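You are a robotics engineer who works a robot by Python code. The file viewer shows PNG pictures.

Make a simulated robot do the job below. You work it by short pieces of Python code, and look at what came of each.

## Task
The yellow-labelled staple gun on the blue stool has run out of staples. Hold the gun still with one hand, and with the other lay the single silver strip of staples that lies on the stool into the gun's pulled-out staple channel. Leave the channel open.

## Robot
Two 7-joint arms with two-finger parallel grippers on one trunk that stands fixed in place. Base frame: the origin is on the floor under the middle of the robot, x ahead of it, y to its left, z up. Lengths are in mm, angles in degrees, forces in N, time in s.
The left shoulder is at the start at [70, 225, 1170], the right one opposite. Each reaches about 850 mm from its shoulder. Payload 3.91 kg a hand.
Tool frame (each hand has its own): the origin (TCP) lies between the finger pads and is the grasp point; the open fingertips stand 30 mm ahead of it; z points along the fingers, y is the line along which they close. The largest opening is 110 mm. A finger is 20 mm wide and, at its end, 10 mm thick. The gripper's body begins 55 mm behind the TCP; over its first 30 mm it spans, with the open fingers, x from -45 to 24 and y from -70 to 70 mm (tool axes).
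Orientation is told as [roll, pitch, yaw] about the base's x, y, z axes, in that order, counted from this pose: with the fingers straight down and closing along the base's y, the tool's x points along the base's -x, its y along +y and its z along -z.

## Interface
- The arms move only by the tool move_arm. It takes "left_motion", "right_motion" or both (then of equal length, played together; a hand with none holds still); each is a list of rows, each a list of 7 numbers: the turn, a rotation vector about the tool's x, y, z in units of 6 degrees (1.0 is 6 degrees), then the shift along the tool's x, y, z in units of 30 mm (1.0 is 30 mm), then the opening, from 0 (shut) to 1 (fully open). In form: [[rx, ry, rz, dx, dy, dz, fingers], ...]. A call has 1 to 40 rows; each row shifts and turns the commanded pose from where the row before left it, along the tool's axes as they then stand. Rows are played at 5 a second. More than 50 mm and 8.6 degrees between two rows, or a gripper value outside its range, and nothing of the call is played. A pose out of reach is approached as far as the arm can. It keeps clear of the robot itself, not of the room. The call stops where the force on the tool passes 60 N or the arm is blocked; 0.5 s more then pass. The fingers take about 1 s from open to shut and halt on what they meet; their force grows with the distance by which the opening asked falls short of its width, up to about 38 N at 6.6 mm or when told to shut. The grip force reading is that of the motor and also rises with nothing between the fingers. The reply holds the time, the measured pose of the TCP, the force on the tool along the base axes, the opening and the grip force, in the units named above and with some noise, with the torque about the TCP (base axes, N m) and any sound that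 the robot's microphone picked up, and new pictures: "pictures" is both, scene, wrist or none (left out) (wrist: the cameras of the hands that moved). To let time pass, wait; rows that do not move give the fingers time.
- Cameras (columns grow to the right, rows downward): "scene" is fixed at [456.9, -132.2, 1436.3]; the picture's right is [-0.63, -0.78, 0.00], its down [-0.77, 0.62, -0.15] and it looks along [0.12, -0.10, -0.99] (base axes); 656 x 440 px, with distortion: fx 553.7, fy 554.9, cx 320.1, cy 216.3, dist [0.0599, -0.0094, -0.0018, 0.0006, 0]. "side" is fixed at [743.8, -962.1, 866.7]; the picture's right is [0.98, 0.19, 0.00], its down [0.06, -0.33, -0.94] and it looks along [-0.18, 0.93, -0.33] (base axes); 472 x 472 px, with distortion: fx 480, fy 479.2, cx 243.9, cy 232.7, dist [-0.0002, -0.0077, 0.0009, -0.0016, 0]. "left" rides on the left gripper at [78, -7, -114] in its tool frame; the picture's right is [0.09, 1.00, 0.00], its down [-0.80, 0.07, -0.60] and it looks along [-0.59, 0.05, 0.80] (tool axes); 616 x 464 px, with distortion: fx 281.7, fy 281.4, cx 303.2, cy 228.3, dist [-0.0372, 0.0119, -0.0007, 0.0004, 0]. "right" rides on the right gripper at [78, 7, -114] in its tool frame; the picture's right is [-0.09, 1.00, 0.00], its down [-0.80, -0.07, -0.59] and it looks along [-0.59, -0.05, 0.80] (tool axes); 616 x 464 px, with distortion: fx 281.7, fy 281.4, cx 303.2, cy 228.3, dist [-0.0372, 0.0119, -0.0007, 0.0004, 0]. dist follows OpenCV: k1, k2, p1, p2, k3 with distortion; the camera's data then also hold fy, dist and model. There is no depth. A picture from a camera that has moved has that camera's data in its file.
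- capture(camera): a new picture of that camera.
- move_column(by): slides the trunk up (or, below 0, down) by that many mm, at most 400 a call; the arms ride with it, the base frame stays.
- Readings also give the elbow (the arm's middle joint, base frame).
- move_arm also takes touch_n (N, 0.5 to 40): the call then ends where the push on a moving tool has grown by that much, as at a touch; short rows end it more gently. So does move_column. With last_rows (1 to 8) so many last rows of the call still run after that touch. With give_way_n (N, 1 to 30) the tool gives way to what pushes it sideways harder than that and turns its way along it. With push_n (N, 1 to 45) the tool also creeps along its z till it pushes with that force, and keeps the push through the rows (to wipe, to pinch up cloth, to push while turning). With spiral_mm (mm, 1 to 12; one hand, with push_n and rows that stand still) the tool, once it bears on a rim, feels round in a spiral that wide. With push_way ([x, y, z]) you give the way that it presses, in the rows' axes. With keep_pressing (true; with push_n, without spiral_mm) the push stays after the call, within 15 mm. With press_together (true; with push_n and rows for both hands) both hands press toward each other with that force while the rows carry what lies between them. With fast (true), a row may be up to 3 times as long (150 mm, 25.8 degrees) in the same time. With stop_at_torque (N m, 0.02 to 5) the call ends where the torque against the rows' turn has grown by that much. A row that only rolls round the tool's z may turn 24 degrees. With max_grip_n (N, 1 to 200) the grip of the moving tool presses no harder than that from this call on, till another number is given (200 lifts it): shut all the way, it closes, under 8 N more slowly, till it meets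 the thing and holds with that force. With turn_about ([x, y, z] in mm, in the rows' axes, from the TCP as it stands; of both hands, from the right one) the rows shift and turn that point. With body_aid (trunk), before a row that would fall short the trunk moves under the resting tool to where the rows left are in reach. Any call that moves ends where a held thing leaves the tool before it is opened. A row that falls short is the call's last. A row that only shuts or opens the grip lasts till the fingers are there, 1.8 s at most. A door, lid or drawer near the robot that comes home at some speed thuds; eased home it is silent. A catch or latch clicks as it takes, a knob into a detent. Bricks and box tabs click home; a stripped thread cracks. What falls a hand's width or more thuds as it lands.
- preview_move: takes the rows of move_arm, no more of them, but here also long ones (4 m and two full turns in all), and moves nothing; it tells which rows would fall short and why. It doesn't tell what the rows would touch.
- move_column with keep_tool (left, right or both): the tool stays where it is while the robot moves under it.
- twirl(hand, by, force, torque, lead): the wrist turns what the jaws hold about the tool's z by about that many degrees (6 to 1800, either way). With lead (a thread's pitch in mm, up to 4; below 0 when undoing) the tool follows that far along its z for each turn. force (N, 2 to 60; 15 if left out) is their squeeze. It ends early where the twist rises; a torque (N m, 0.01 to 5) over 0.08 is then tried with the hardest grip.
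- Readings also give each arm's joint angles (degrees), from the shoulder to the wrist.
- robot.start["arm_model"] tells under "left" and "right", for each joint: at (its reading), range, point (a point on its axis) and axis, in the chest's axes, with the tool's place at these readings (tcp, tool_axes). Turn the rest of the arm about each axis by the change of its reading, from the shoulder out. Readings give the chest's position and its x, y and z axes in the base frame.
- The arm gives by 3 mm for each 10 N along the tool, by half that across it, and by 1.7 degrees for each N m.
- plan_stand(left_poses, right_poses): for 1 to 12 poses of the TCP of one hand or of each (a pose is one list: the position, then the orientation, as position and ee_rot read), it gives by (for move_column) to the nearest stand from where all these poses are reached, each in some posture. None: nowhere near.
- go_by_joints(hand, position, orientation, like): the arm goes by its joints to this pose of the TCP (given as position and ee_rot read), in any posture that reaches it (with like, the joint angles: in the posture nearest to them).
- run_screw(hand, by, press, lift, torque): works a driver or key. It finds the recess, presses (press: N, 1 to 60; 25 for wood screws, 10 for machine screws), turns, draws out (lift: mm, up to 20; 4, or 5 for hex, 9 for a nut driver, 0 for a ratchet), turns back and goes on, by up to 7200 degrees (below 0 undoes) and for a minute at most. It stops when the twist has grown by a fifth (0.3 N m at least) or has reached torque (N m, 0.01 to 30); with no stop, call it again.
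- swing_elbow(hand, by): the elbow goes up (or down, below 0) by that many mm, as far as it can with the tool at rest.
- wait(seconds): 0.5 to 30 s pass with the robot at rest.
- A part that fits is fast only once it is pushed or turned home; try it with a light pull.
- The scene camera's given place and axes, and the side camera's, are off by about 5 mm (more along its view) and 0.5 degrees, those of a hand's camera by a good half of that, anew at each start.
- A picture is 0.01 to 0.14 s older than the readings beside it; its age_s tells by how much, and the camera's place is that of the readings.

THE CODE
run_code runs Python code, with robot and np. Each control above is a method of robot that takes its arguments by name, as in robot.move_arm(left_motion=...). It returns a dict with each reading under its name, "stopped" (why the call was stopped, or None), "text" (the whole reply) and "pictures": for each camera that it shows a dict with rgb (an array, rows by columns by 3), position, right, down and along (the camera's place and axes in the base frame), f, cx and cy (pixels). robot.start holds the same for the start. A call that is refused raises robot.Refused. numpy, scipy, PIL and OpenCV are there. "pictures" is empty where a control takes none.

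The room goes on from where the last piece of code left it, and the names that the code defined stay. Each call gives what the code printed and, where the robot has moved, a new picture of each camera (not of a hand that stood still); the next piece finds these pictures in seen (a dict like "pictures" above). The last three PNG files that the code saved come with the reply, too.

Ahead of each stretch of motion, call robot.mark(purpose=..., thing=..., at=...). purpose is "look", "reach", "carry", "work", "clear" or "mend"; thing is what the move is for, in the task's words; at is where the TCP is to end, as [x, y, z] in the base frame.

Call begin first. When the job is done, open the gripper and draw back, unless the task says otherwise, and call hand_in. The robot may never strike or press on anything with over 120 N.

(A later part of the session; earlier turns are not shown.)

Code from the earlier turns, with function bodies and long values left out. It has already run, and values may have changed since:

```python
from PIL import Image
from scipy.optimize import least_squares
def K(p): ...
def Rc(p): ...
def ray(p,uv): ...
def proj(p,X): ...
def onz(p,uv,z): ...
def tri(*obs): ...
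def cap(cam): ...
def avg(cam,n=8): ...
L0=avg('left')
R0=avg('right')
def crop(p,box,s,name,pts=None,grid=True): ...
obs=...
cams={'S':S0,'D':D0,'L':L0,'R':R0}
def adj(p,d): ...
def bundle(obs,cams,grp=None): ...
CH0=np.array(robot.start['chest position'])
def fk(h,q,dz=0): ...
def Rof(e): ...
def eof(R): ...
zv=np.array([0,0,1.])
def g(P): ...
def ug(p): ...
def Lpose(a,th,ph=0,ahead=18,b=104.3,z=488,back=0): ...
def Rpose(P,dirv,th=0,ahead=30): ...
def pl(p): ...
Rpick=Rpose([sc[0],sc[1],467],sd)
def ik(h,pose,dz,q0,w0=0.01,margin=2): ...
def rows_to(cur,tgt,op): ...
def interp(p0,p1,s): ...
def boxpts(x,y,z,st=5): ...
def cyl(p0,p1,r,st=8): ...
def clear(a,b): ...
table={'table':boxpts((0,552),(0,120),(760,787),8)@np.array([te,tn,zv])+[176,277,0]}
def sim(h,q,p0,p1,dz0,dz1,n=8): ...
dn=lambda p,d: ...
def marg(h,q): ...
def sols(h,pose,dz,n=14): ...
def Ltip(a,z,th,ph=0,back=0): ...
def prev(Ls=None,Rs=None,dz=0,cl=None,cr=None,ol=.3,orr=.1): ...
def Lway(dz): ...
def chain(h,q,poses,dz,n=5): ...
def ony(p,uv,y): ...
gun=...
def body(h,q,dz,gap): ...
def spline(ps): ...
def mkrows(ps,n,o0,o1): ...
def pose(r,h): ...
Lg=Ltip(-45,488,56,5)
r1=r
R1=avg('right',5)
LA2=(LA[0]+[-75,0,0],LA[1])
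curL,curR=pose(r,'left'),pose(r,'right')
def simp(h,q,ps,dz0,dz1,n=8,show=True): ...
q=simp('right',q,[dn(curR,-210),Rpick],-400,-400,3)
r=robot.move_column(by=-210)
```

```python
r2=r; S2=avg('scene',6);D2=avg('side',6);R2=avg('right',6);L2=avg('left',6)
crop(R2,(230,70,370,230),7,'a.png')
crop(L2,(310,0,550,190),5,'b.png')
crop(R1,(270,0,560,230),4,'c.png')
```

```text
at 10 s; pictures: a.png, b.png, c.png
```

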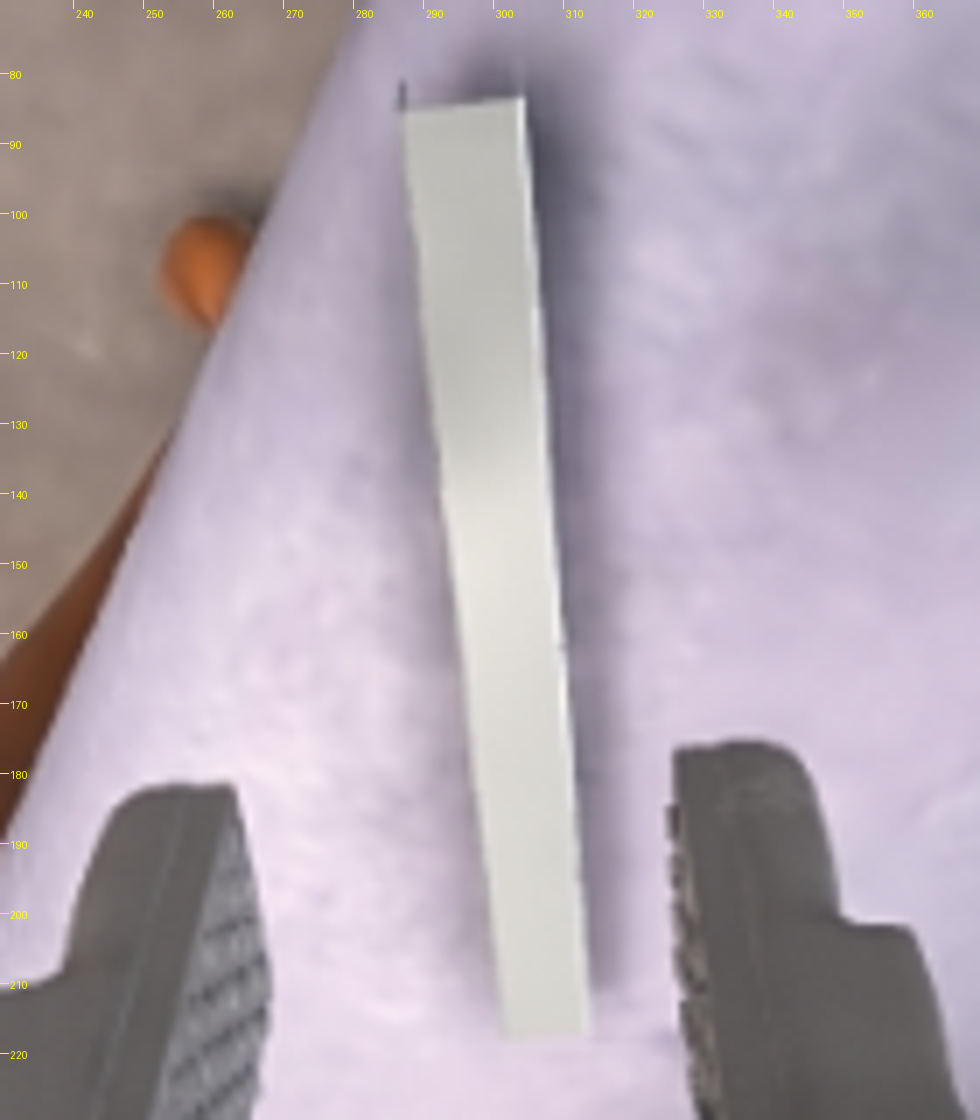

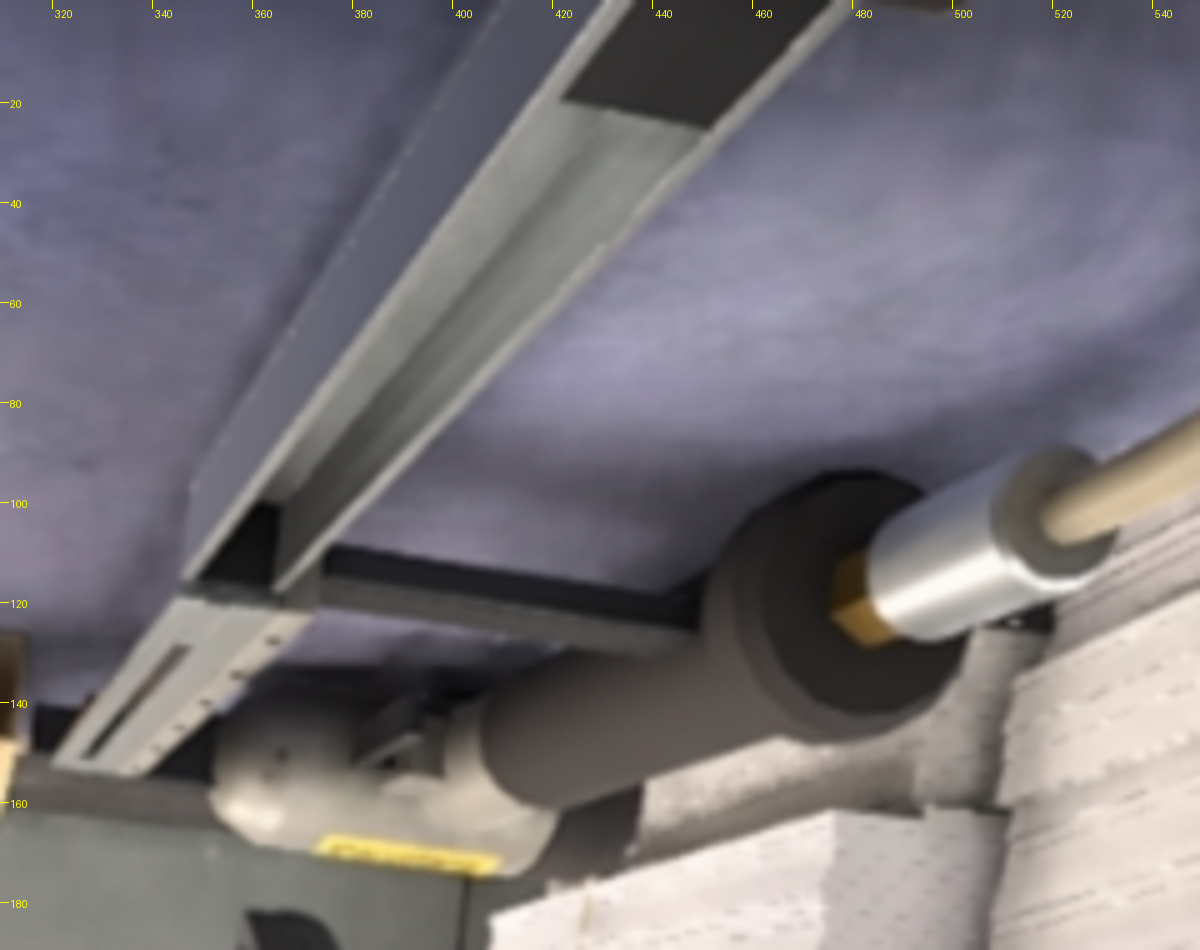

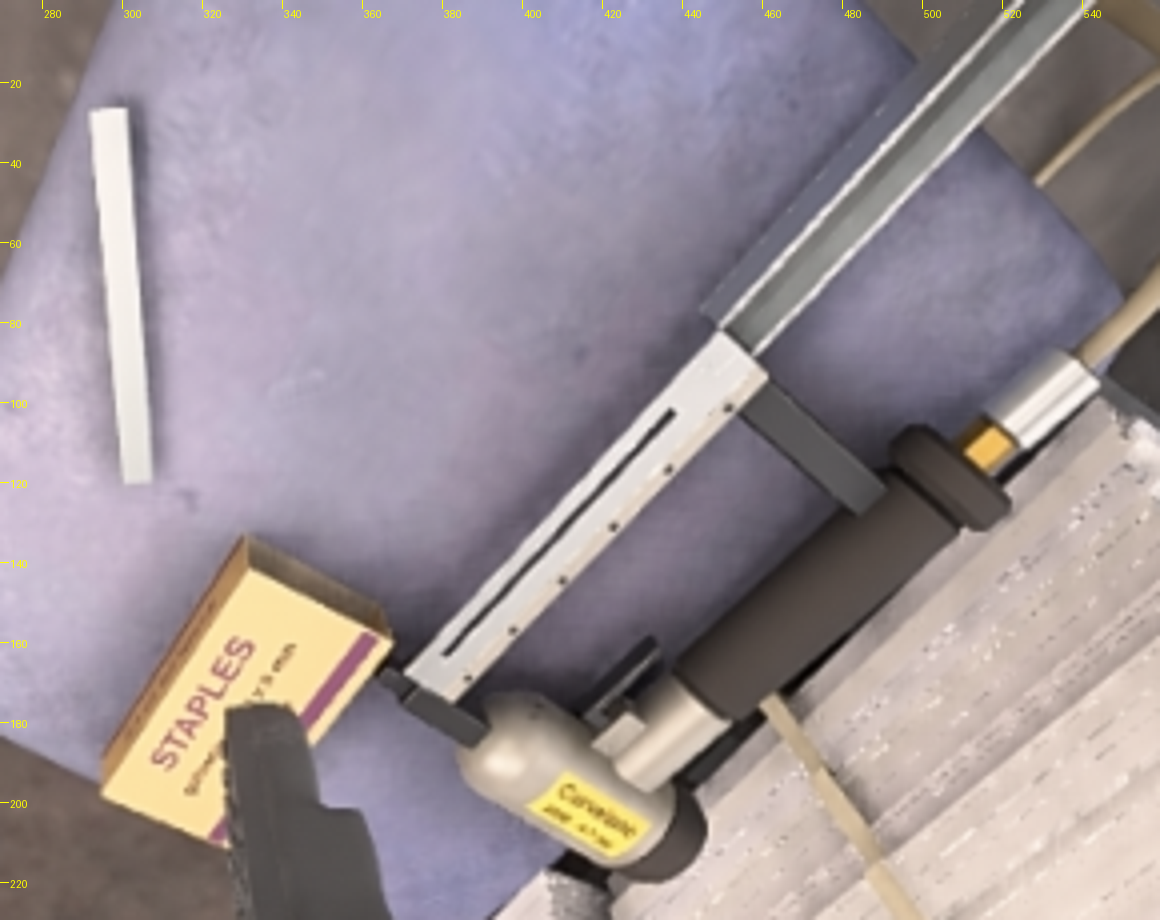

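```python
crop(D2,(180,260,280,365),10,'a.png')
crop(R2,(420,100,616,290),6,'b.png')
crop(L2,(140,65,330,190),6,'c.png')
```

```text
at 10 s; pictures: a.png, b.png, c.png
```

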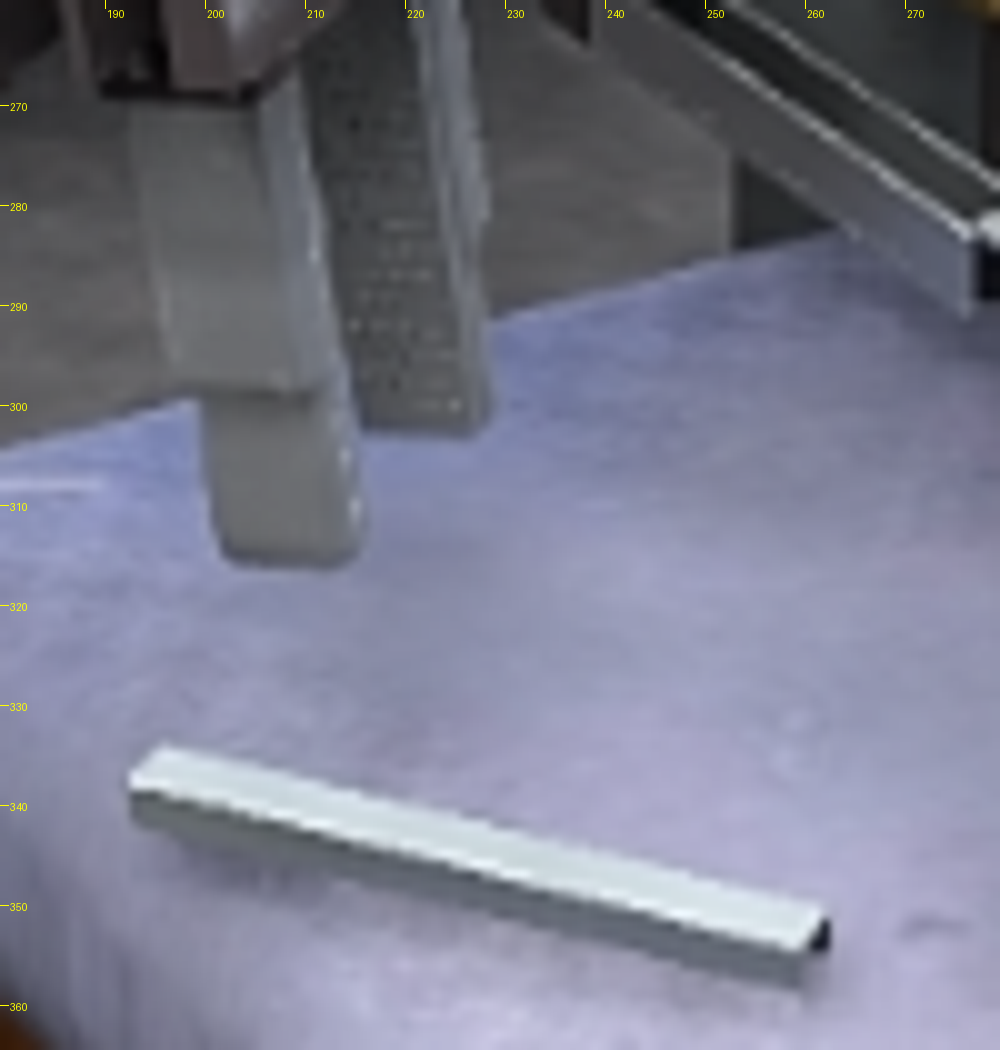

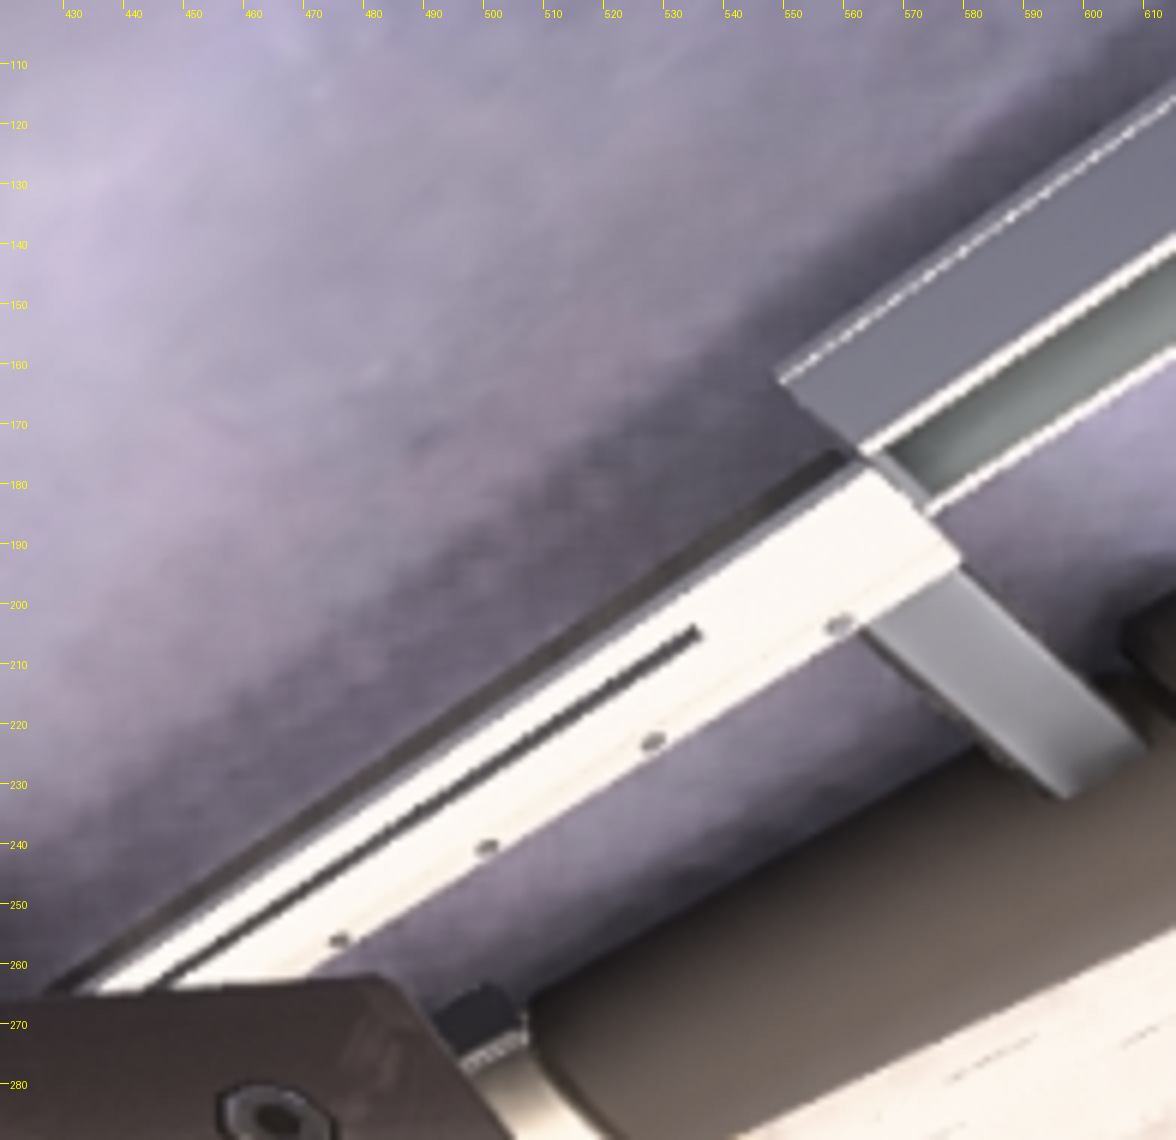

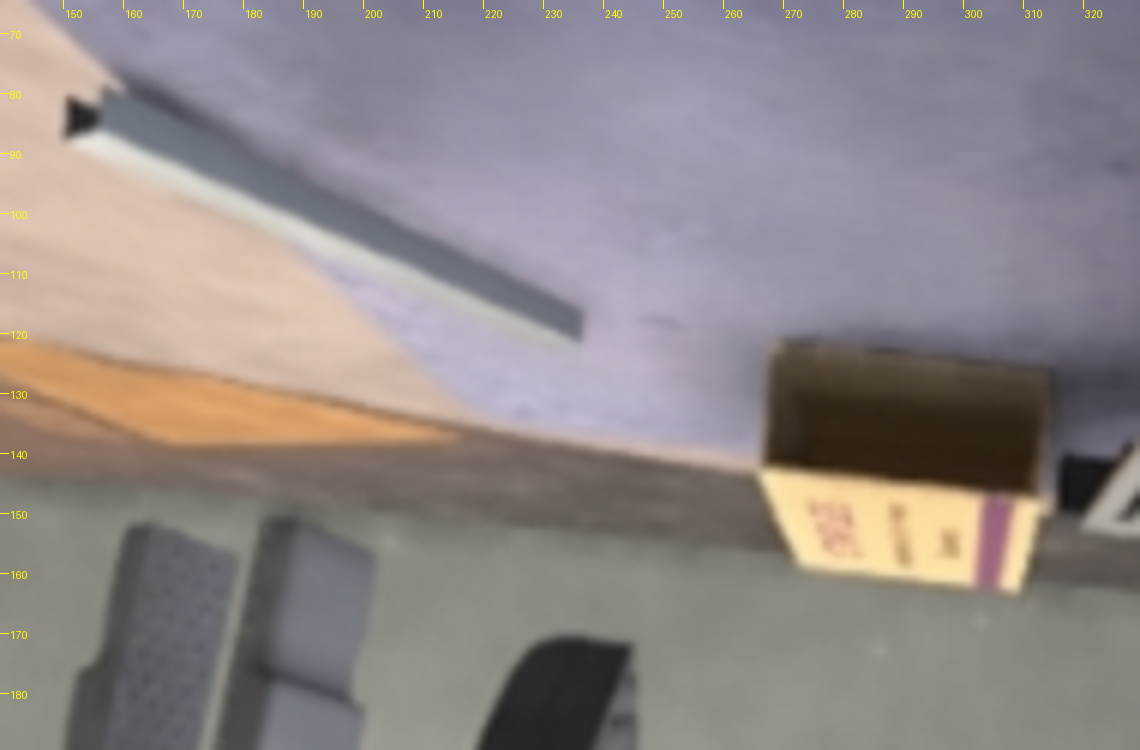

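```python
def add(c,d):
    for n,uv in d.items(): obs.setdefault(n,{})[c]=uv
add('R2',dict(sNR=(286.9,85.5),sNL=(304.5,83.4),sFR=(301.4,218.2),sFL=(313.9,217.2),r6=(559.2,203.7),r5=(528.3,223),r4=(500.7,240.7),r3=(475.8,256.2),sl2=(536.2,204.7),p2=(565,177.3),p3=(580,192.7)))
add('R1',dict(sNR=(291.75,27.25),sNL=(301.25,26.25),sFR=(300.25,120.75),sFL=(307.75,120),boxC=(332,141.25),boxD=(367.5,159.75),boxB=(294.75,198),r6=(451.5,101.25),r5=(436.5,116.75),r4=(422.75,131.25),r3=(410,144.5),r2=(397.75,157.25),r1=(386.5,169),sl2=(438,102.25),sl1=(380.25,163.75),p2=(449.75,82.5),p3=(461.5,93.25),p1=(370.75,167.75),p4=(382.5,175.25)))
add('L2',dict(r6=(364.1,127.7),r5=(357.1,134.5),r4=(350.9,140.5),r3=(345.5,145.7),sl2=(346.3,128.9),sl1=(327.1,150.9),p2=(345.1,118.9),p3=(372.7,122.3),p1=(319.9,152.5),sNR=(150,87.8),sNL=(156.2,86.2),sFL=(236.5,121.7),boxC=(266.2,142.3),boxD=(313.8,147.5),boxB=(272.8,159),boxA=(309.5,163.2),coup=(520.5,102),puR=(421.5,19.3),puL=(451.5,25.5)))
add('S',dict(puR=(255.5,267),puL=(247.8,265.7))); add('L',dict(puR=(232.8,184.6),puL=(238.6,190.9)))
cams.update(R1=R1,R2=R2,L2=L2)
def tp(r,h,p): P,R=pose(r,h); return P+R@np.array(p,float)
fixed=[('R2',tp(r2,'right',(10,-16.4,30)),(262.9,181.6)),('R2',tp(r2,'right',(10,16.4,30)),(325.8,176.5)),
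 ('D',tp(r2,'right',(-10,16.4,30)),(226.9,303.2)),('L2',tp(r2,'right',(10,-16.4,30)),(164.8,151.7)),('L2',tp(r2,'right',(-10,-16.4,30)),(178.8,157)),
 ('L2',tp(r2,'left',(10,-31,30)),(245,171.8))]
def bundle(obs,cams,fixed,wf=1):
    names=[n for n in obs if len(obs[n])>1]; Gs=sorted(set(c[0] for c in cams)); V=[c for c in cams if c[0] in 'LR']
    X0=np.array([tri(*[(cams[c],uv) for c,uv in obs[n].items()])[0] for n in names]); k=6*(len(Gs)+len(V))
    def un(x):
        d={g_:x[6*i:6*i+6] for i,g_ in enumerate(Gs)}; v={c:x[6*(len(Gs)+i):6*(len(Gs)+i)+6] for i,c in enumerate(V)}
        return d,v,x[k:].reshape(-1,3)
    def res(x):
        d,v,X=un(x); r=[]
        for c in cams:
            cc=adj(cams[c],d[c[0]]+v.get(c,0))
            idx=[i for i,n in enumerate(names) if c in obs[n]]
            if idx: r+=list(((proj(cc,X[idx])-np.array([obs[names[i]][c] for i in idx]))/0.4).ravel())
        for c,P,uv in fixed: r+=list((proj(adj(cams[c],d[c[0]]),P)[0]-uv)/0.7*wf)
        for g_ in Gs: r+=list(d[g_]/(np.array([3,3,5,.3,.3,.3])*(1 if g_ in 'SD' else .55)))
        for c in V: r+=list(v[c]/np.array([.5,.5,.5,.08,.08,.08]))
        return np.array(r)
    so=least_squares(res,np.r_[np.zeros(k),X0.ravel()],loss='soft_l1',f_scale=2,max_nfev=25)
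    d,v,X=un(so.x); return dict(zip(names,X)),d,{c:adj(cams[c],d[c[0]]+v.get(c,0)) for c in cams},v
for wf in (0,1):
    X,dd,C,vv=bundle(obs,cams,fixed,wf); print(wf,dd,vv)
    print([(c,np.round(proj(C[c],P)[0]-uv,1)) for c,P,uv in fixed])
    for n in ('sNL','sFL','r6'): print(n,X[n])
for n in X: print(n,X[n],g(X[n]),max(np.abs(proj(C[c],X[n])[0]-uv).max() for c,uv in obs[n].items()).round(1))
```

```text
0 {'D': array([-0.47,  0.16, -9.72,  0.23, -0.24, -0.09]), 'L': array([-0.49,  0.02, -0.87, -0.04, -0.03,  0.1 ]), 'R': array([ 2.26, -1.61, -1.27, -0.36, -0.03,  0.17]), 'S': array([-0.73, -0.68,  0.52, -0.16, -0.05, -0.04])} {'L': array([-0.12,  0.08, -0.07,  0.02,  0.03,  0.02]), 'R': array([ 0.16, -0.33,  0.04, -0.07, -0.03,  0.  ]), 'R1': array([-0.87, -0.38,  0.05, -0.06,  0.16,  0.08]), 'R2': array([ 0.9 ,  0.64, -0.13,  0.07, -0.1 , -0.04]), 'L2': array([ 0.08, -0.08,  0.04, -0.03, -0.04,  0.  ])}
[('R2', array([ 7.8, -2.6])), ('R2', array([ 3.5, -2.2])), ('D', array([1., 1.])), ('L2', array([ 2.7, -1.5])), ('L2', array([ 3.8, -0.7])), ('L2', array([ 6.4, -4.6]))]
sNL [ 548.25 -344.48  468.17]
sFL [ 657.81 -369.97  468.24]
r6 [ 680.29 -181.9   494.43]
1 {'D': array([ 1.45, -0.39, -8.31,  0.36, -0.24, -0.02]), 'L': array([ 2.91, -2.2 , -2.62,  0.06, -0.21,  0.16]), 'R': array([ 6.16, -2.41,  0.27, -0.37,  0.01,  0.27]), 'S': array([-1.59, -0.26, -0.61, -0.1 ,  0.1 ,  0.05])} {'L': array([-0.31,  0.44,  0.36,  0.1 , -0.01,  0.04]), 'R': array([-0.01, -0.29,  0.03, -0.06,  0.  , -0.  ]), 'R1': array([-0.93, -0.34, -0.11, -0.06,  0.14,  0.09]), 'R2': array([ 0.57,  0.4 , -0.13,  0.05, -0.08, -0.02]), 'L2': array([-0.01, -0.1 , -0.54, -0.06,  0.03,  0.  ])}
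[('R2', array([ 1.5, -1.2])), ('R2', array([-2.3, -0.7])), ('D', array([-0.4,  0.4])), ('L2', array([0.2, 0.4])), ('L2', array([1.2, 1.1])), ('L2', array([ 0.7, -0.1]))]
sNL [ 549.66 -341.55  465.68]
sFL [ 659.57 -366.99  465.77]
r6 [ 681.91 -178.34  491.7 ]
boxA [ 818.97 -379.32  488.78] [-255.23   -6.83  488.78] 0.2
boxB [ 772.61 -424.61  488.74] [-260.27  -71.46  488.74] 0.3
boxC [ 691.95 -340.3   487.03] [-143.85  -79.3   487.03] 0.2
boxD [ 737.91 -295.19  487.55] [-138.7   -15.11  487.55] 0.6
sFL [ 659.57 -366.99  465.77] [-143.57 -121.26  465.77] 0.4
sFR [ 657.76 -377.74  465.62] [-150.66 -129.54  465.62] 0.4
sNR [ 547.49 -352.4   465.57] [ -60.52 -197.92  465.57] 0.3
sNL [ 549.66 -341.55  465.68] [ -53.59 -189.3   465.68] 0.7
r1 [ 759.67 -270.79  491.92] [-133.93   17.24  491.92] 0.0
r2 [ 744.18 -252.36  491.82] [-109.85   17.17  491.82] 0.1
r3 [ 728.49 -234.    492.03] [-85.7   16.9  492.03] 0.4
r4 [ 713.13 -215.35  491.94] [-61.55  17.07 491.94] 0.3
r5 [ 697.39 -196.81  491.67] [-37.22  16.88 491.67] 0.2
r6 [ 681.91 -178.34  491.7 ] [-13.12  16.84 491.7 ] 0.4
sl1 [ 747.22 -278.29  491.33] [-131.71    2.87  491.33] 0.4
sl2 [ 677.36 -195.55  491.88] [-23.41   2.31 491.88] 0.2
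p1 [ 750.72 -294.08  491.12] [-146.06   -4.56  491.12] 0.3
p2 [ 656.36 -181.34  491.07] [  0.95  -4.69 491.07] 0.5
p3 [ 675.53 -165.64  490.64] [  0.72  20.08 490.64] 0.4
p4 [ 769.19 -277.75  491.67] [-145.38   20.08  491.67] 0.2
wR [563.68 -69.13 487.05] [146.49  -3.88 487.05] 0.4
wL [576.49 -58.95 487.02] [146.08  12.48 487.02] 0.3
coup [705.95 -63.88 481.21] [ 59.31 108.67 481.21] 2.3
puR [576.55 -82.97 487.77] [127.62  -2.87 487.77] 0.4
puL [586.73 -73.93 488.23] [128.03  10.74 488.23] 0.3
at 10 s; pictures: none, as the robot has not moved
```

```python
def multi(items,name):
    ims=[]
    for p,box,s in items:
        crop(p,box,s,'tmp_.jpg'); ims.append(Image.open('tmp_.jpg').copy())
    w=ims[0].width;h=ims[0].height;nc=2; im=Image.new('RGB',(w*nc,h*((len(ims)+nc-1)//nc)))
    for i,m in enumerate(ims): im.paste(m,(w*(i%nc),h*(i//nc)))
    im.save(name)
multi([(R0,(165,175,215,225),10),(R0,(380,160,430,210),10),(R2,(230,170,280,220),10),(R2,(310,165,360,215),10)],'a.png')
multi([(L0,(165,160,215,210),10),(L0,(380,175,430,225),10),(L2,(210,160,260,210),10),(L2,(345,170,395,220),10)],'b.png')
def gam(p,gm=.55): return (255*(p['f32']/255)**gm).astype(np.uint8)
crop(gam(R2),(40,255,540,365),3,'t1.jpg');crop(gam(L0),(40,245,540,355),3,'t2.jpg')
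im=Image.new('RGB',(1500,660)); im.paste(Image.open('t1.jpg'),(0,0)); im.paste(Image.open('t2.jpg'),(0,330)); im.save('c.png')
for nm,p,rr,h in (('R0',R0,robot.start,'right'),('R1',R1,r1,'right'),('R2',R2,r2,'right'),('L0',L0,robot.start,'left'),('L2',L2,r2,'left')):
    P_,R_=pose(rr,h); print(nm,R_.T@(p['position']-P_),(Rc(p)@R_).round(4).tolist())
```

```text
R0 [  76.89    7.13 -114.09] [[-0.0896, 0.996, 0.0016], [-0.8017, -0.0712, -0.5934], [-0.5909, -0.0545, 0.8049]]
R1 [  76.22    8.57 -115.47] [[-0.0895, 0.996, -0.0017], [-0.7998, -0.0729, -0.5958], [-0.5936, -0.0519, 0.8031]]
R2 [  77.66    4.74 -113.05] [[-0.0905, 0.9959, 0.0013], [-0.8006, -0.072, -0.5948], [-0.5923, -0.0549, 0.8039]]
L0 [  80.     -4.3  -113.98] [[0.0879, 0.9961, 0.0023], [-0.8016, 0.0721, -0.5935], [-0.5913, 0.0503, 0.8049]]
L2 [  76.71   -7.44 -114.28] [[0.0863, 0.9963, 0.0021], [-0.8012, 0.0707, -0.5942], [-0.5921, 0.0496, 0.8043]]
at 10 s; pictures: a.png, b.png, c.png
```

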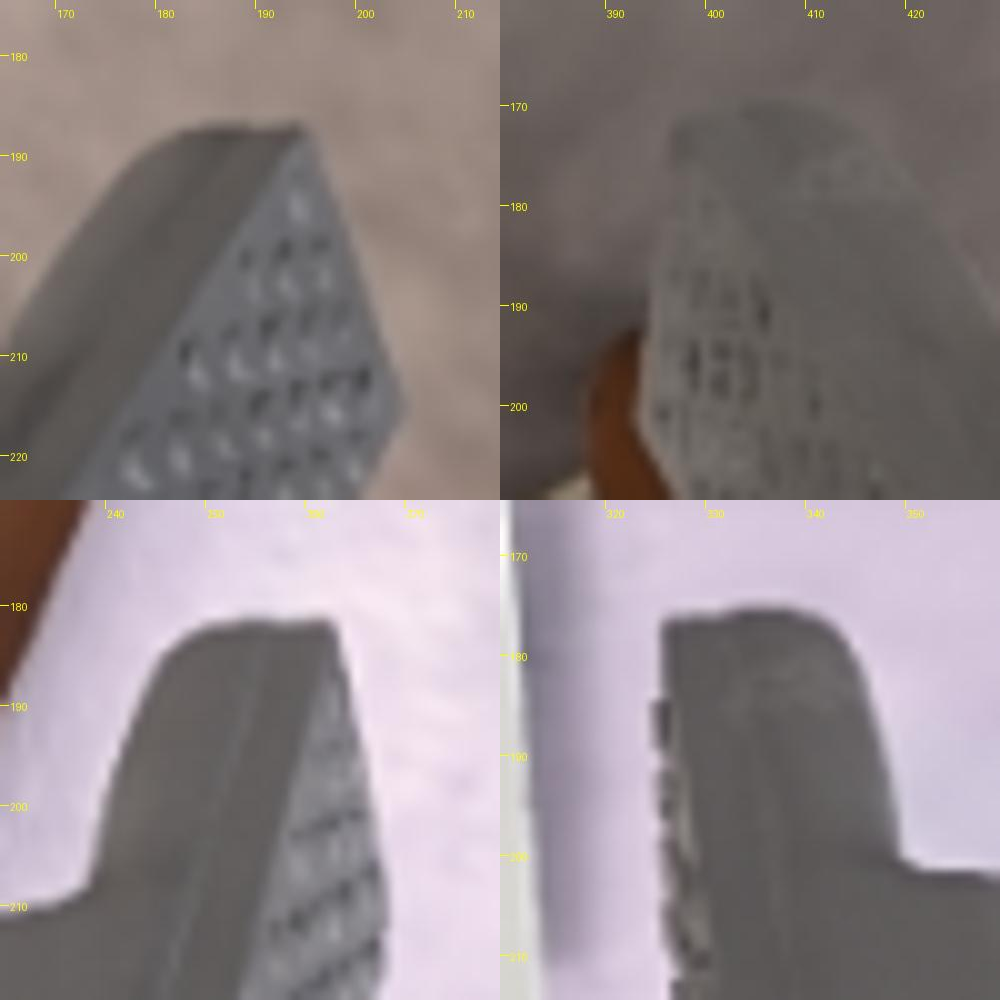

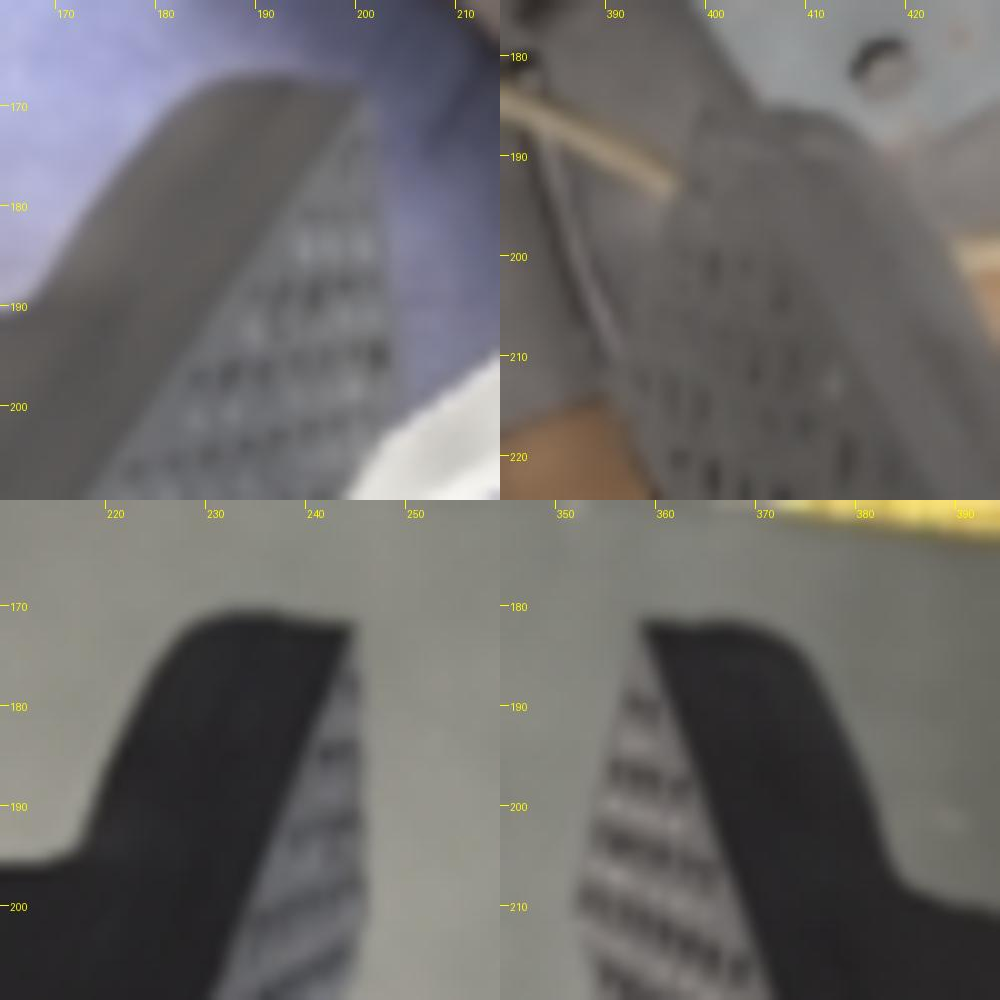

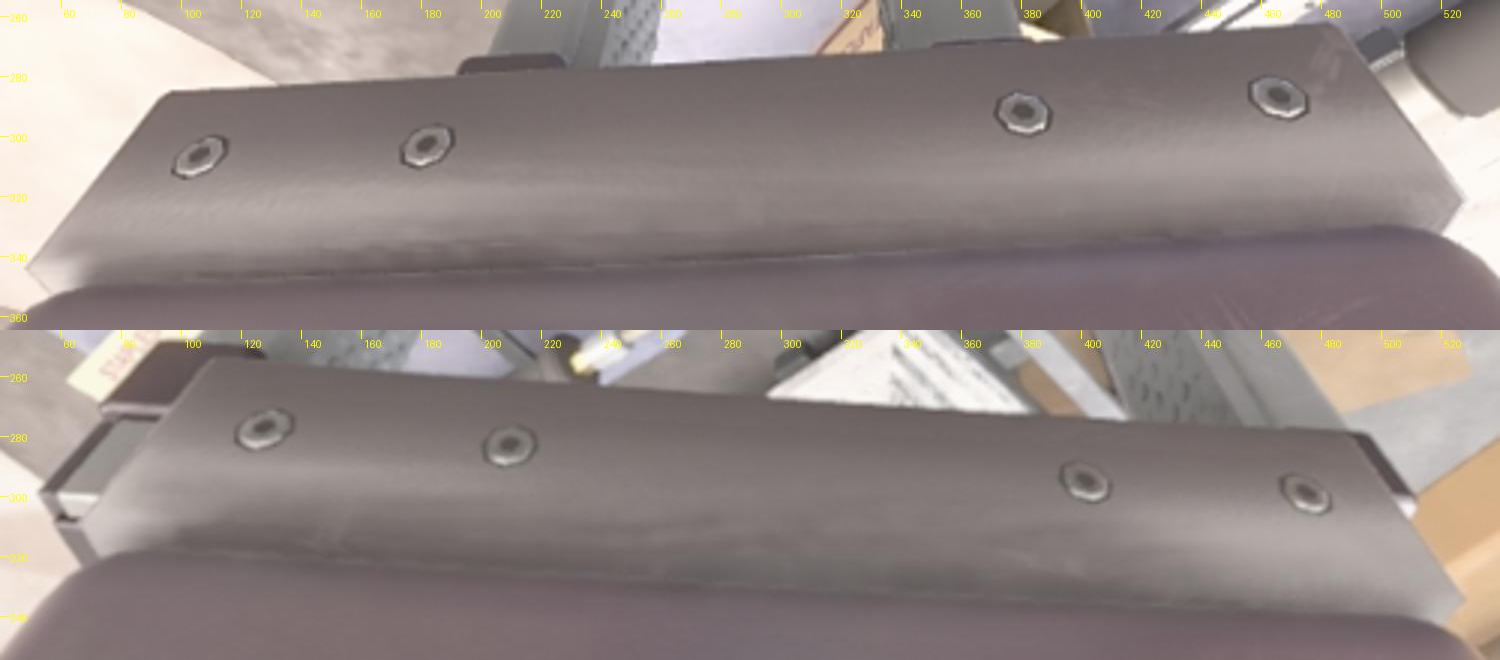

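```python
def orth(M): u,s,vt=np.linalg.svd(M); return u@vt
MNT={'right':(np.array([78,7,-114.]),orth(np.array([[-.0879,.9961,0],[-.8018,-.0708,-.5933],[-.591,-.0521,.805]]))),
     'left':(np.array([78,-7,-114.]),orth(np.array([[.0879,.9961,0],[-.8018,.0708,-.5933],[-.591,.0521,.805]])))}
def ctcp(p,h):
    R=Rc(p).T@MNT[h][1]; return p['position']-R@MNT[h][0],R
for nm,p,h in (('R0',R0,'right'),('R1',R1,'right'),('R2',R2,'right'),('L0',L0,'left'),('L2',L2,'left')): print(nm,np.array(pl(ctcp(p,h))))
def toolcam(h):
    q=dict(R0); q['position']=MNT[h][0]; q['right'],q['down'],q['along']=MNT[h][1]; return q
TC={'R':toolcam('right'),'L':toolcam('left')}
TF={'R':dict(tip=[(1,-55,194.9,186.8),(-1,-55,205,215.3),(1,55,396.7,171.5),(-1,55,393.2,201.5),(1,-16.4,262.9,181.4),(-1,-16.4,268.4,211),(1,16.4,325.7,176.4)],
             rest=[(105.8,306.5),(181.8,303.2),(380.5,292.2),(465.5,286.5),(95.2,285.2),(484.5,262.8),(47.8,343.8),(527.5,320.8)]),
    'L':dict(tip=[(1,-55,200.8,168.2),(1,55,399.5,185.3),(1,-31.05,245.2,171.5),(1,31.05,358.4,181.4),(-1,-31.05,246.4,199.5),(-1,31.05,351.9,209.5)],
             rest=[(127.5,277.5),(209.5,282.8),(401.2,295.2),(474.8,299.2),(110.5,254.2),(489.5,279.2),(64.8,308.2),(528.2,334.5)])}
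g0=np.array([9.7,1,29.7,23,46,25,-66,23,54,-60,-75]); gs=np.array([.4,.6,.4,1,5,5,5,1,1,3,5])
fixed=[('D',ctcp(R2,'right'),(-1,16.4),(226.9,303.2)),('L2',ctcp(R2,'right'),(1,-16.4),(164.8,151.7)),('L2',ctcp(R2,'right'),(-1,-16.4),(178.8,157)),
       ('D',ctcp(R0,'right'),(-1,55),(80.5,194.3)),('D',ctcp(L0,'left'),(-1,55),(202.3,125.4))]
def bundle(obs,cams,fixed):
    names=[n for n in obs if len(obs[n])>1]; Gs=sorted(set(c[0] for c in cams)); V=[c for c in cams if c[0] in 'LR']
    X0=np.array([tri(*[(cams[c],uv) for c,uv in obs[n].items()])[0] for n in names]); k=6*(len(Gs)+len(V))
    def un(x):
        d={g_:x[6*i:6*i+6] for i,g_ in enumerate(Gs)}; v={c:x[6*(len(Gs)+i):6*(len(Gs)+i)+6] for i,c in enumerate(V)}
        return d,v,x[k:k+11],x[k+11:].reshape(-1,3)
    def res(x,show=False):
        d,v,ge,X=un(x); r=[]
        tipf=lambda s,y:np.array([s*ge[0],y+np.sign(y)*ge[1],ge[2]])
        for c in cams:
            cc=adj(cams[c],d[c[0]]+v.get(c,0))
            idx=[i for i,n in enumerate(names) if c in obs[n]]
            if idx: r+=list(((proj(cc,X[idx])-np.array([obs[names[i]][c] for i in idx]))/0.35).ravel())
        for c,P,sy,uv in fixed:
            e=proj(adj(cams[c],d[c[0]]+v.get(c,0)),P[0]+P[1]@tipf(*sy))[0]-uv; r+=list(e/0.6)
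            if show: print(c,e)
        rest=[[ge[3],y,ge[6]] for y in(-ge[4],-ge[5],ge[5],ge[4])]+[[ge[7],s*ge[8],z] for z in ge[9:11] for s in(-1,1)]
        for h in 'RL':
            e=proj(adj(TC[h],d[h]),[tipf(*t[:2]) for t in TF[h]['tip']]+rest)-np.array([t[2:] for t in TF[h]['tip']]+TF[h]['rest']); r+=list(e.ravel()/.5)
            if show: print(h,e.T)
        for g_ in Gs: r+=list(d[g_]/(np.array([4,4,7,.4,.4,.4])*(1 if g_ in 'SD' else .6)))
        for c in V: r+=list(v[c]/np.array([.3,.3,.3,.05,.05,.05]))
        r+=list((ge-g0)/gs)
        return np.array(r)
    so=least_squares(res,np.r_[np.zeros(k),g0,X0.ravel()],loss='soft_l1',f_scale=2,max_nfev=30)
    d,v,ge,X=un(so.x); res(so.x,True); print(ge); return dict(zip(names,X)),d,{c:adj(cams[c],d[c[0]]+v.get(c,0)) for c in cams},v
X,dd,C,vv=bundle(obs,cams,fixed); print(dd,vv)
for n in X: print(n,X[n],g(X[n]),max(np.abs(proj(C[c],X[n])[0]-uv).max() for c,uv in obs[n].items()).round(1))
```

```text
R0 [ 320.   -309.09  686.6     0.01   -0.     -0.  ]
R1 [ 586.19 -358.04  765.3     0.09   -8.09  -12.69]
R2 [ 583.53 -361.21  554.27   -0.07   -8.    -12.75]
L0 [441.75  11.94 766.3    0.07   0.08  -0.  ]
L2 [ 557.77 -126.75  581.74   -3.08  -57.18  -45.06]
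D [-0.28  0.89]
L2 [-0.07 -0.31]
L2 [0.22 0.25]
D [0.83 0.27]
D [-0.89 -0.3 ]
R [[ 0.98  0.4  -0.07 -0.09  0.09 -0.12  0.43  0.29  0.14 -0.17 -0.18 -1.1  -0.41  0.03  0.4 ]
 [ 0.22 -0.21  0.18  0.25  0.31 -0.44  0.49 -0.08 -0.3   0.06  0.47  0.11 -0.39 -0.14  0.01]]
L [[ 0.88  0.11 -0.25  0.46 -0.62  0.42 -0.28 -0.17  0.2   0.22 -0.4  -0.64  0.59 -0.09]
 [-0.32 -0.56 -0.07 -0.26  1.36 -0.17 -0.2   0.25 -0.13 -0.04 -0.22  0.27  0.36  0.  ]]
[  9.55   1.22  29.27  23.43  46.08  25.26 -66.29  22.93  55.14 -57.76 -76.43]
{'D': array([  1.97,   1.15, -10.11,   0.22,  -0.16,  -0.05]), 'L': array([ 0.71,  0.22, -2.3 , -0.18, -0.27,  0.22]), 'R': array([ 3.65, -0.98,  0.21, -0.53, -0.15,  0.23]), 'S': array([-1.87, -1.05, -0.73, -0.1 , -0.  ,  0.1 ])} {'L': array([-0.16,  0.24,  0.02,  0.06,  0.03,  0.02]), 'R': array([-0.07, -0.14,  0.01, -0.03,  0.01, -0.  ]), 'R1': array([-0.86, -0.26, -0.02, -0.05,  0.16,  0.08]), 'R2': array([ 0.88,  0.22, -0.24,  0.03, -0.11, -0.02]), 'L2': array([ 0.17, -0.34, -0.04, -0.05, -0.03, -0.01])}
boxA [ 818.66 -380.52  489.1 ] [-255.96   -7.84  489.1 ] 0.2
boxB [ 772.34 -425.83  489.  ] [-261.03  -72.44  489.  ] 0.3
boxC [ 691.57 -341.63  487.7 ] [-144.63  -80.44  487.7 ] 0.3
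boxD [ 737.49 -296.49  488.24] [-139.43  -16.26  488.24] 0.6
sFL [ 659.16 -368.34  466.46] [-144.35 -122.43  466.46] 0.4
sFR [ 657.41 -379.08  466.23] [-151.47 -130.67  466.23] 0.5
sNR [ 547.09 -353.9   466.7 ] [ -61.41 -199.19  466.7 ] 0.4
sNL [ 549.25 -343.08  466.8 ] [ -54.49 -190.59  466.8 ] 0.6
r1 [ 759.22 -272.09  492.67] [-134.64   16.06  492.67] 0.0
r2 [ 743.71 -253.67  492.63] [-110.56   15.96  492.63] 0.1
r3 [ 728.03 -235.34  492.86] [-86.44  15.68 492.86] 0.4
r4 [ 712.65 -216.73  492.86] [-62.29  15.82 492.86] 0.3
r5 [ 696.89 -198.2   492.67] [-37.97  15.6  492.67] 0.2
r6 [ 681.39 -179.75  492.79] [-13.87  15.53 492.79] 0.4
sl1 [ 746.79 -279.59  492.03] [-132.42    1.71  492.03] 0.4
sl2 [ 676.85 -196.98  492.94] [-24.19   1.01 492.94] 0.2
p1 [ 750.31 -295.37  491.78] [-146.79   -5.7   491.78] 0.3
p2 [ 655.83 -182.81  492.23] [  0.16  -6.04 492.23] 0.5
p3 [ 674.99 -167.05  491.79] [ -0.03  18.77 491.79] 0.4
p4 [ 768.75 -279.05  492.39] [-146.09   18.91  492.39] 0.3
wR [563.08 -70.79 488.61] [145.59  -5.4  488.61] 0.4
wL [575.86 -60.63 488.56] [145.2   10.93 488.56] 0.3
coup [704.87 -65.06 482.56] [ 59.09 107.09 482.56] 2.2
puR [575.98 -84.53 489.29] [126.78  -4.31 489.29] 0.4
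puL [586.15 -75.44 489.76] [127.24   9.33 489.76] 0.4
at 10 s; pictures: none, as the robot has not moved
```

```python
av=X['r6']-X['r1']; av[2]=0; av/=np.linalg.norm(av); bv=np.array([av[1],-av[0],0])
wc=(X['wL']+X['wR']+X['puL']+X['puR'])/4
O=wc+av*((X['p2']-wc)@av); O[2]=0; G=np.array([av,bv,zv]); print(O,av)
for n in ('p1','p2','p3','puR','puL','wR','wL','r1','r6'): print(n,g(X[n]))
sil=[('S',(208.6,140)),('S',(200.2,178)),('S',(226.7,143)),('S',(220,175)),
 ('R1',(270+700/4-.5,637/4-.5)),('R1',(270+820/4-.5,529/4-.5)),('R1',(270+900/4-.5,581/4-.5)),
 ('L2',(310+600/5-.5,793/5-.5)),('L2',(310+750/5-.5,747/5-.5)),('R2',(420+700/6-.5,100+908/6-.5)),('R2',(420+900/6-.5,100+795/6-.5)),('R2',(420+900/6-.5,100+1062/6-.5)),('R2',(420+1100/6-.5,100+963/6-.5)),('D',(340,271.3))]
def rs(x):
    out=[]
    for c,uv in sil:
        o,d=ray(C[c],uv); o=g(o)[1:]; d=(G@d)[1:]; d/=np.linalg.norm(d); w=x[:2]-o; out.append(abs(w[0]*d[1]-w[1]*d[0])-x[2])
    return np.array(out)
s=least_squares(rs,[104,484,16.5]); print(s.x,s.fun)
def ona(p,uv,a):
    o,d=ray(p,uv); t=(a-g(o)[0])/(d@av); return g(o+t*d)
for nm,xy,a in [('floorL',(279,503),0),('wallLtop',(277,585),0),('wallRtop_in',(197,582),0),('wallRtop_out',(181,580),0),('wallRbot',(192,487),0),('strut top',(500,603),0),('strut bot',(500,570),0),('butt top',(850,743),3),('butt bot',(850,470),13),('coup',(1055,512),59),('coup top',(1060,580),59)]:
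    print(nm,ona(C['L2'],(310+xy[0]/5-.5,xy[1]/5-.5),a))
print('strip h',[X[n][2]-(lambda o,d:(o+d*np.linalg.norm((X[n]-o)[:2])/np.linalg.norm(d[:2]))[2])(*ray(C['L2'],uv)) for n,uv in (('sNL',(156.7,79.2)),('sFL',(236.7,116.2)))])
for uv in [(301,259),(295,259.5),(289,264),(284,273)]:
    o,d=ray(C['D'],uv); t=(104-g(o)[1])/(d@bv); print('hose',g(o+t*d))
for uv,z in [((198,230),483),((198,245),475),((202,263),455),((210,277),420)]: print('hoseS',g(onz(C['S'],uv,z)))
```

```text
[ 662.92 -176.83    0.  ] [-0.64  0.76  0.  ]
p1 [-146.96   -9.58  491.78]
p2 [ -0.    -9.27 492.23]
p3 [ -0.3   15.53 491.79]
puR [126.61  -6.99 489.29]
puL [127.01   6.65 489.76]
wR [145.43  -7.99 488.61]
wL [144.96   8.33 488.56]
r1 [-134.9    12.24  492.67]
r6 [-14.13  12.24 492.79]
[104.86 482.54  16.71] [-0.36 -0.79 -1.37 -0.65  0.95  0.26 -0.3  -0.27  0.65  0.39  0.32  0.76  0.36  0.06]
floorL [  0.     6.5  473.59]
wallLtop [  0.     7.8  487.76]
wallRtop_in [  0.    -6.5  489.27]
wallRtop_out [ -0.    -9.36 489.33]
wallRbot [  0.    -9.24 473.14]
strut top [ -0.    48.86 485.03]
strut bot [  0.    48.13 479.25]
butt top [  3.   117.48 501.45]
butt bot [ 13.   103.63 458.  ]
coup [ 59.   103.49 482.51]
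coup top [ 59.   105.7  491.81]
strip h [np.float64(6.97062581204176), np.float64(7.754120405985589)]
hose [ 82.09 104.   483.16]
hose [103.18 104.   474.28]
hose [124.63 104.   455.82]
hose [142.65 104.   427.31]
hoseS [ 81.99 104.66 483.  ]
hoseS [106.91 100.77 475.  ]
hoseS [135.46  91.48 455.  ]
hoseS [156.47  79.34 420.  ]
at 10 s; pictures: none, as the robot has not moved
```

```python
robot.mark(purpose='reach',thing='staple gun (left hand) and strip of staples (right hand)',at=[float(v) for v in r['left_position']])
r=robot.move_column(by=-195,keep_tool='both')
print(r['text'])
dzc=r['chest position'][2]-CH0[2]
print(clear(body('left',r['left_joint angles'],dzc,60),table))
```

```text
t: 11.6
left_position: [557.9, -126.7, 582.1]
left_ee_rot: [-3.1, -57.1, -44.9]
left_ft_force: [0.3, 0.7, 0.0]
left_ft_torque: [-0.02, 0.02, 0.01]
left_finger_gap: 62.1
left_grasp_force: 0.0
left_joint angles: [13.9, -7.1, -25.7, 90.8, -27.8, -47.6, 10.6]
left_elbow: [159.4, 178.4, 605.7]
left hand out of reach, approached as far as the arm can: row 1
right_position: [583.2, -358.0, 554.6]
right_ee_rot: [0.0, -7.9, -12.6]
right_ft_force: [0.0, -0.6, 0.3]
right_ft_torque: [-0.01, 0.01, 0.01]
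right_finger_gap: 32.8
right_grasp_force: 0.0
right_joint angles: [67.5, 47.7, -64.8, 67.1, -83.9, -20.7, 116.7]
right_elbow: [273.3, -434.2, 816.5]
trunk travel left (down, up): [-385.0, 555.0]
chest position: [2.9, -0.6, 890.0]
chest axes: [[1.0, 0.0, -0.0041], [0.0, 1.0, 0.0018], [0.0041, -0.0018, 1.0]]
[(51, 'up', 'table'), (88, 'j5', 'table'), (109, 'fore', 'table')]
at 12 s; pictures: scene, side
```

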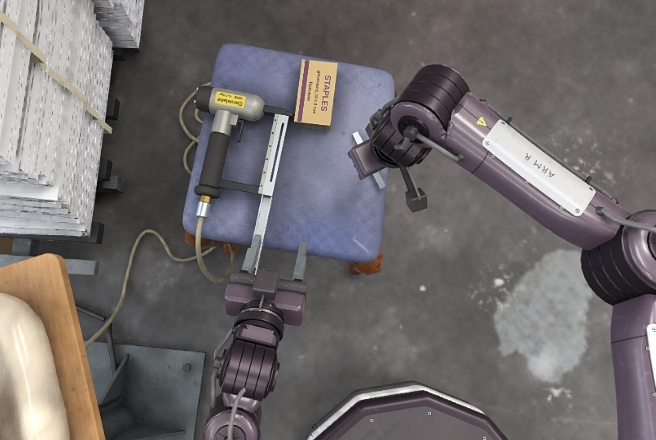

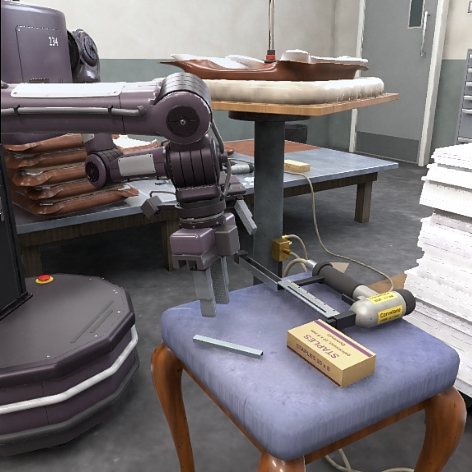

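```python
r3=r; R3=avg('right',6); L3=avg('left',6)
curL,curR=pose(r,'left'),pose(r,'right')
print(pl(ctcp(R3,'right')),pl(ctcp(L3,'left')))
def Ltip(a,z,th,ph=0,back=0,b=104.6): return Lpose(a,th,ph,ahead=30,z=z,back=back,b=b)
zc=482.5
gun={'strut':ug(boxpts((-14,0),(15,90),(479,485.5),2)),'butt':cyl(ug([1,104.6,zc]),ug([14,104.6,zc]),22,3),'coup':cyl(ug([14,104.6,zc]),ug([60,104.6,zc]),9.5,3),'trig':ug(boxpts((-125,-85),(66,74),(477,489),2)),
 'hose':np.vstack([cyl(ug([60,104,zc]),ug([85,104,482]),5),cyl(ug([85,104,482]),ug([107,101,473]),5),cyl(ug([107,101,473]),ug([135,92,452]),5)]),'chan':ug(boxpts((-145,165),(-12,14),(470,493),4))}
Lg=Ltip(-45,zc,56,5)
print(prev([dn(curL,125)]))
q0=np.array(r['left_joint angles'])
for P_ in ([640,-110,560],[670,-105,555],[700,-110,550]):
    LB=(np.array(P_,float),Lg[1])
    print(P_,prev([LB,dn(LB,40),dn(LB,80),dn(LB,125),dn(Ltip(-45,zc,56,5,back=30),150),dn(Lg,125)]))
    q=simp('left',q0,[curL,LB],dzc,dzc,2); q=simp('left',q,[LB],dzc,-405,2)
crop(R3,(230,70,370,230),7,'a.png')
```

```text
[583.1639149104286, -360.74176519666025, 553.8203867185134, -0.07423369444221696, -7.966985685542227, -12.772603501029394] [557.4653887099332, -127.65836691502973, 581.8045170680118, -3.0569051265675165, -57.203896150515014, -45.08230526354569]
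every row is in reach
[640, -110, 560] every row is in reach
left -279 [ 22.  -8. -21.  79. -34. -43.  13.] 0.0 [198. 176. 623.] (40, 'up', 'table') (52, 'fing', 'chan')
left -279 [ 31.  -8. -18.  65. -38. -38.  13.] 0.0 [237. 175. 645.] (32, 'up', 'table') (45, 'fing', 'chan')
left -342 [ 34.  -8. -17.  72. -45. -45.  22.] 0.0 [250. 175. 592.] (36, 'up', 'table') (45, 'fing', 'chan')
left -405 [ 40.  -9. -16.  75. -53. -50.  33.] 0.0 [272. 173. 548.] (51, 'up', 'table') (45, 'fing', 'chan')
[670, -105, 555] every row is in reach
left -279 [ 24.  -8. -20.  75. -34. -42.  12.] 0.0 [209. 174. 629.] (39, 'up', 'table') (52, 'fing', 'chan')
left -279 [ 37.  -9. -15.  55. -38. -35.  10.] 0.0 [261. 170. 665.] (28, 'up', 'table') (29, 'fing', 'butt')
left -342 [ 39.  -9. -15.  62. -43. -42.  19.] 0.0 [271. 172. 610.] (32, 'up', 'table') (29, 'fing', 'butt')
left -405 [ 44.  -8. -15.  66. -51. -46.  29.] 0.0 [290. 176. 566.] (46, 'up', 'table') (29, 'fing', 'butt')
[700, -110, 550] every row is in reach
left -279 [ 27.  -9. -19.  70. -34. -41.  11.] 0.0 [221. 169. 637.] (38, 'up', 'table') (51, 'fing', 'chan')
left -279 [ 45. -12. -12.  41. -35. -31.   4.] 0.0 [289. 158. 695.] (19, 'elb', 'table') (17, 'fing', 'butt')
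left -342 [ 47.  -8. -19.  50. -42. -34.  19.] 0.0 [300. 175. 640.] (24, 'up', 'table') (17, 'fing', 'butt')
left -405 [ 51.  -9. -17.  55. -47. -41.  26.] 0.0 [310. 174. 592.] (41, 'up', 'table') (17, 'fing', 'butt')
at 12 s; pictures: scene, side, a.png
```

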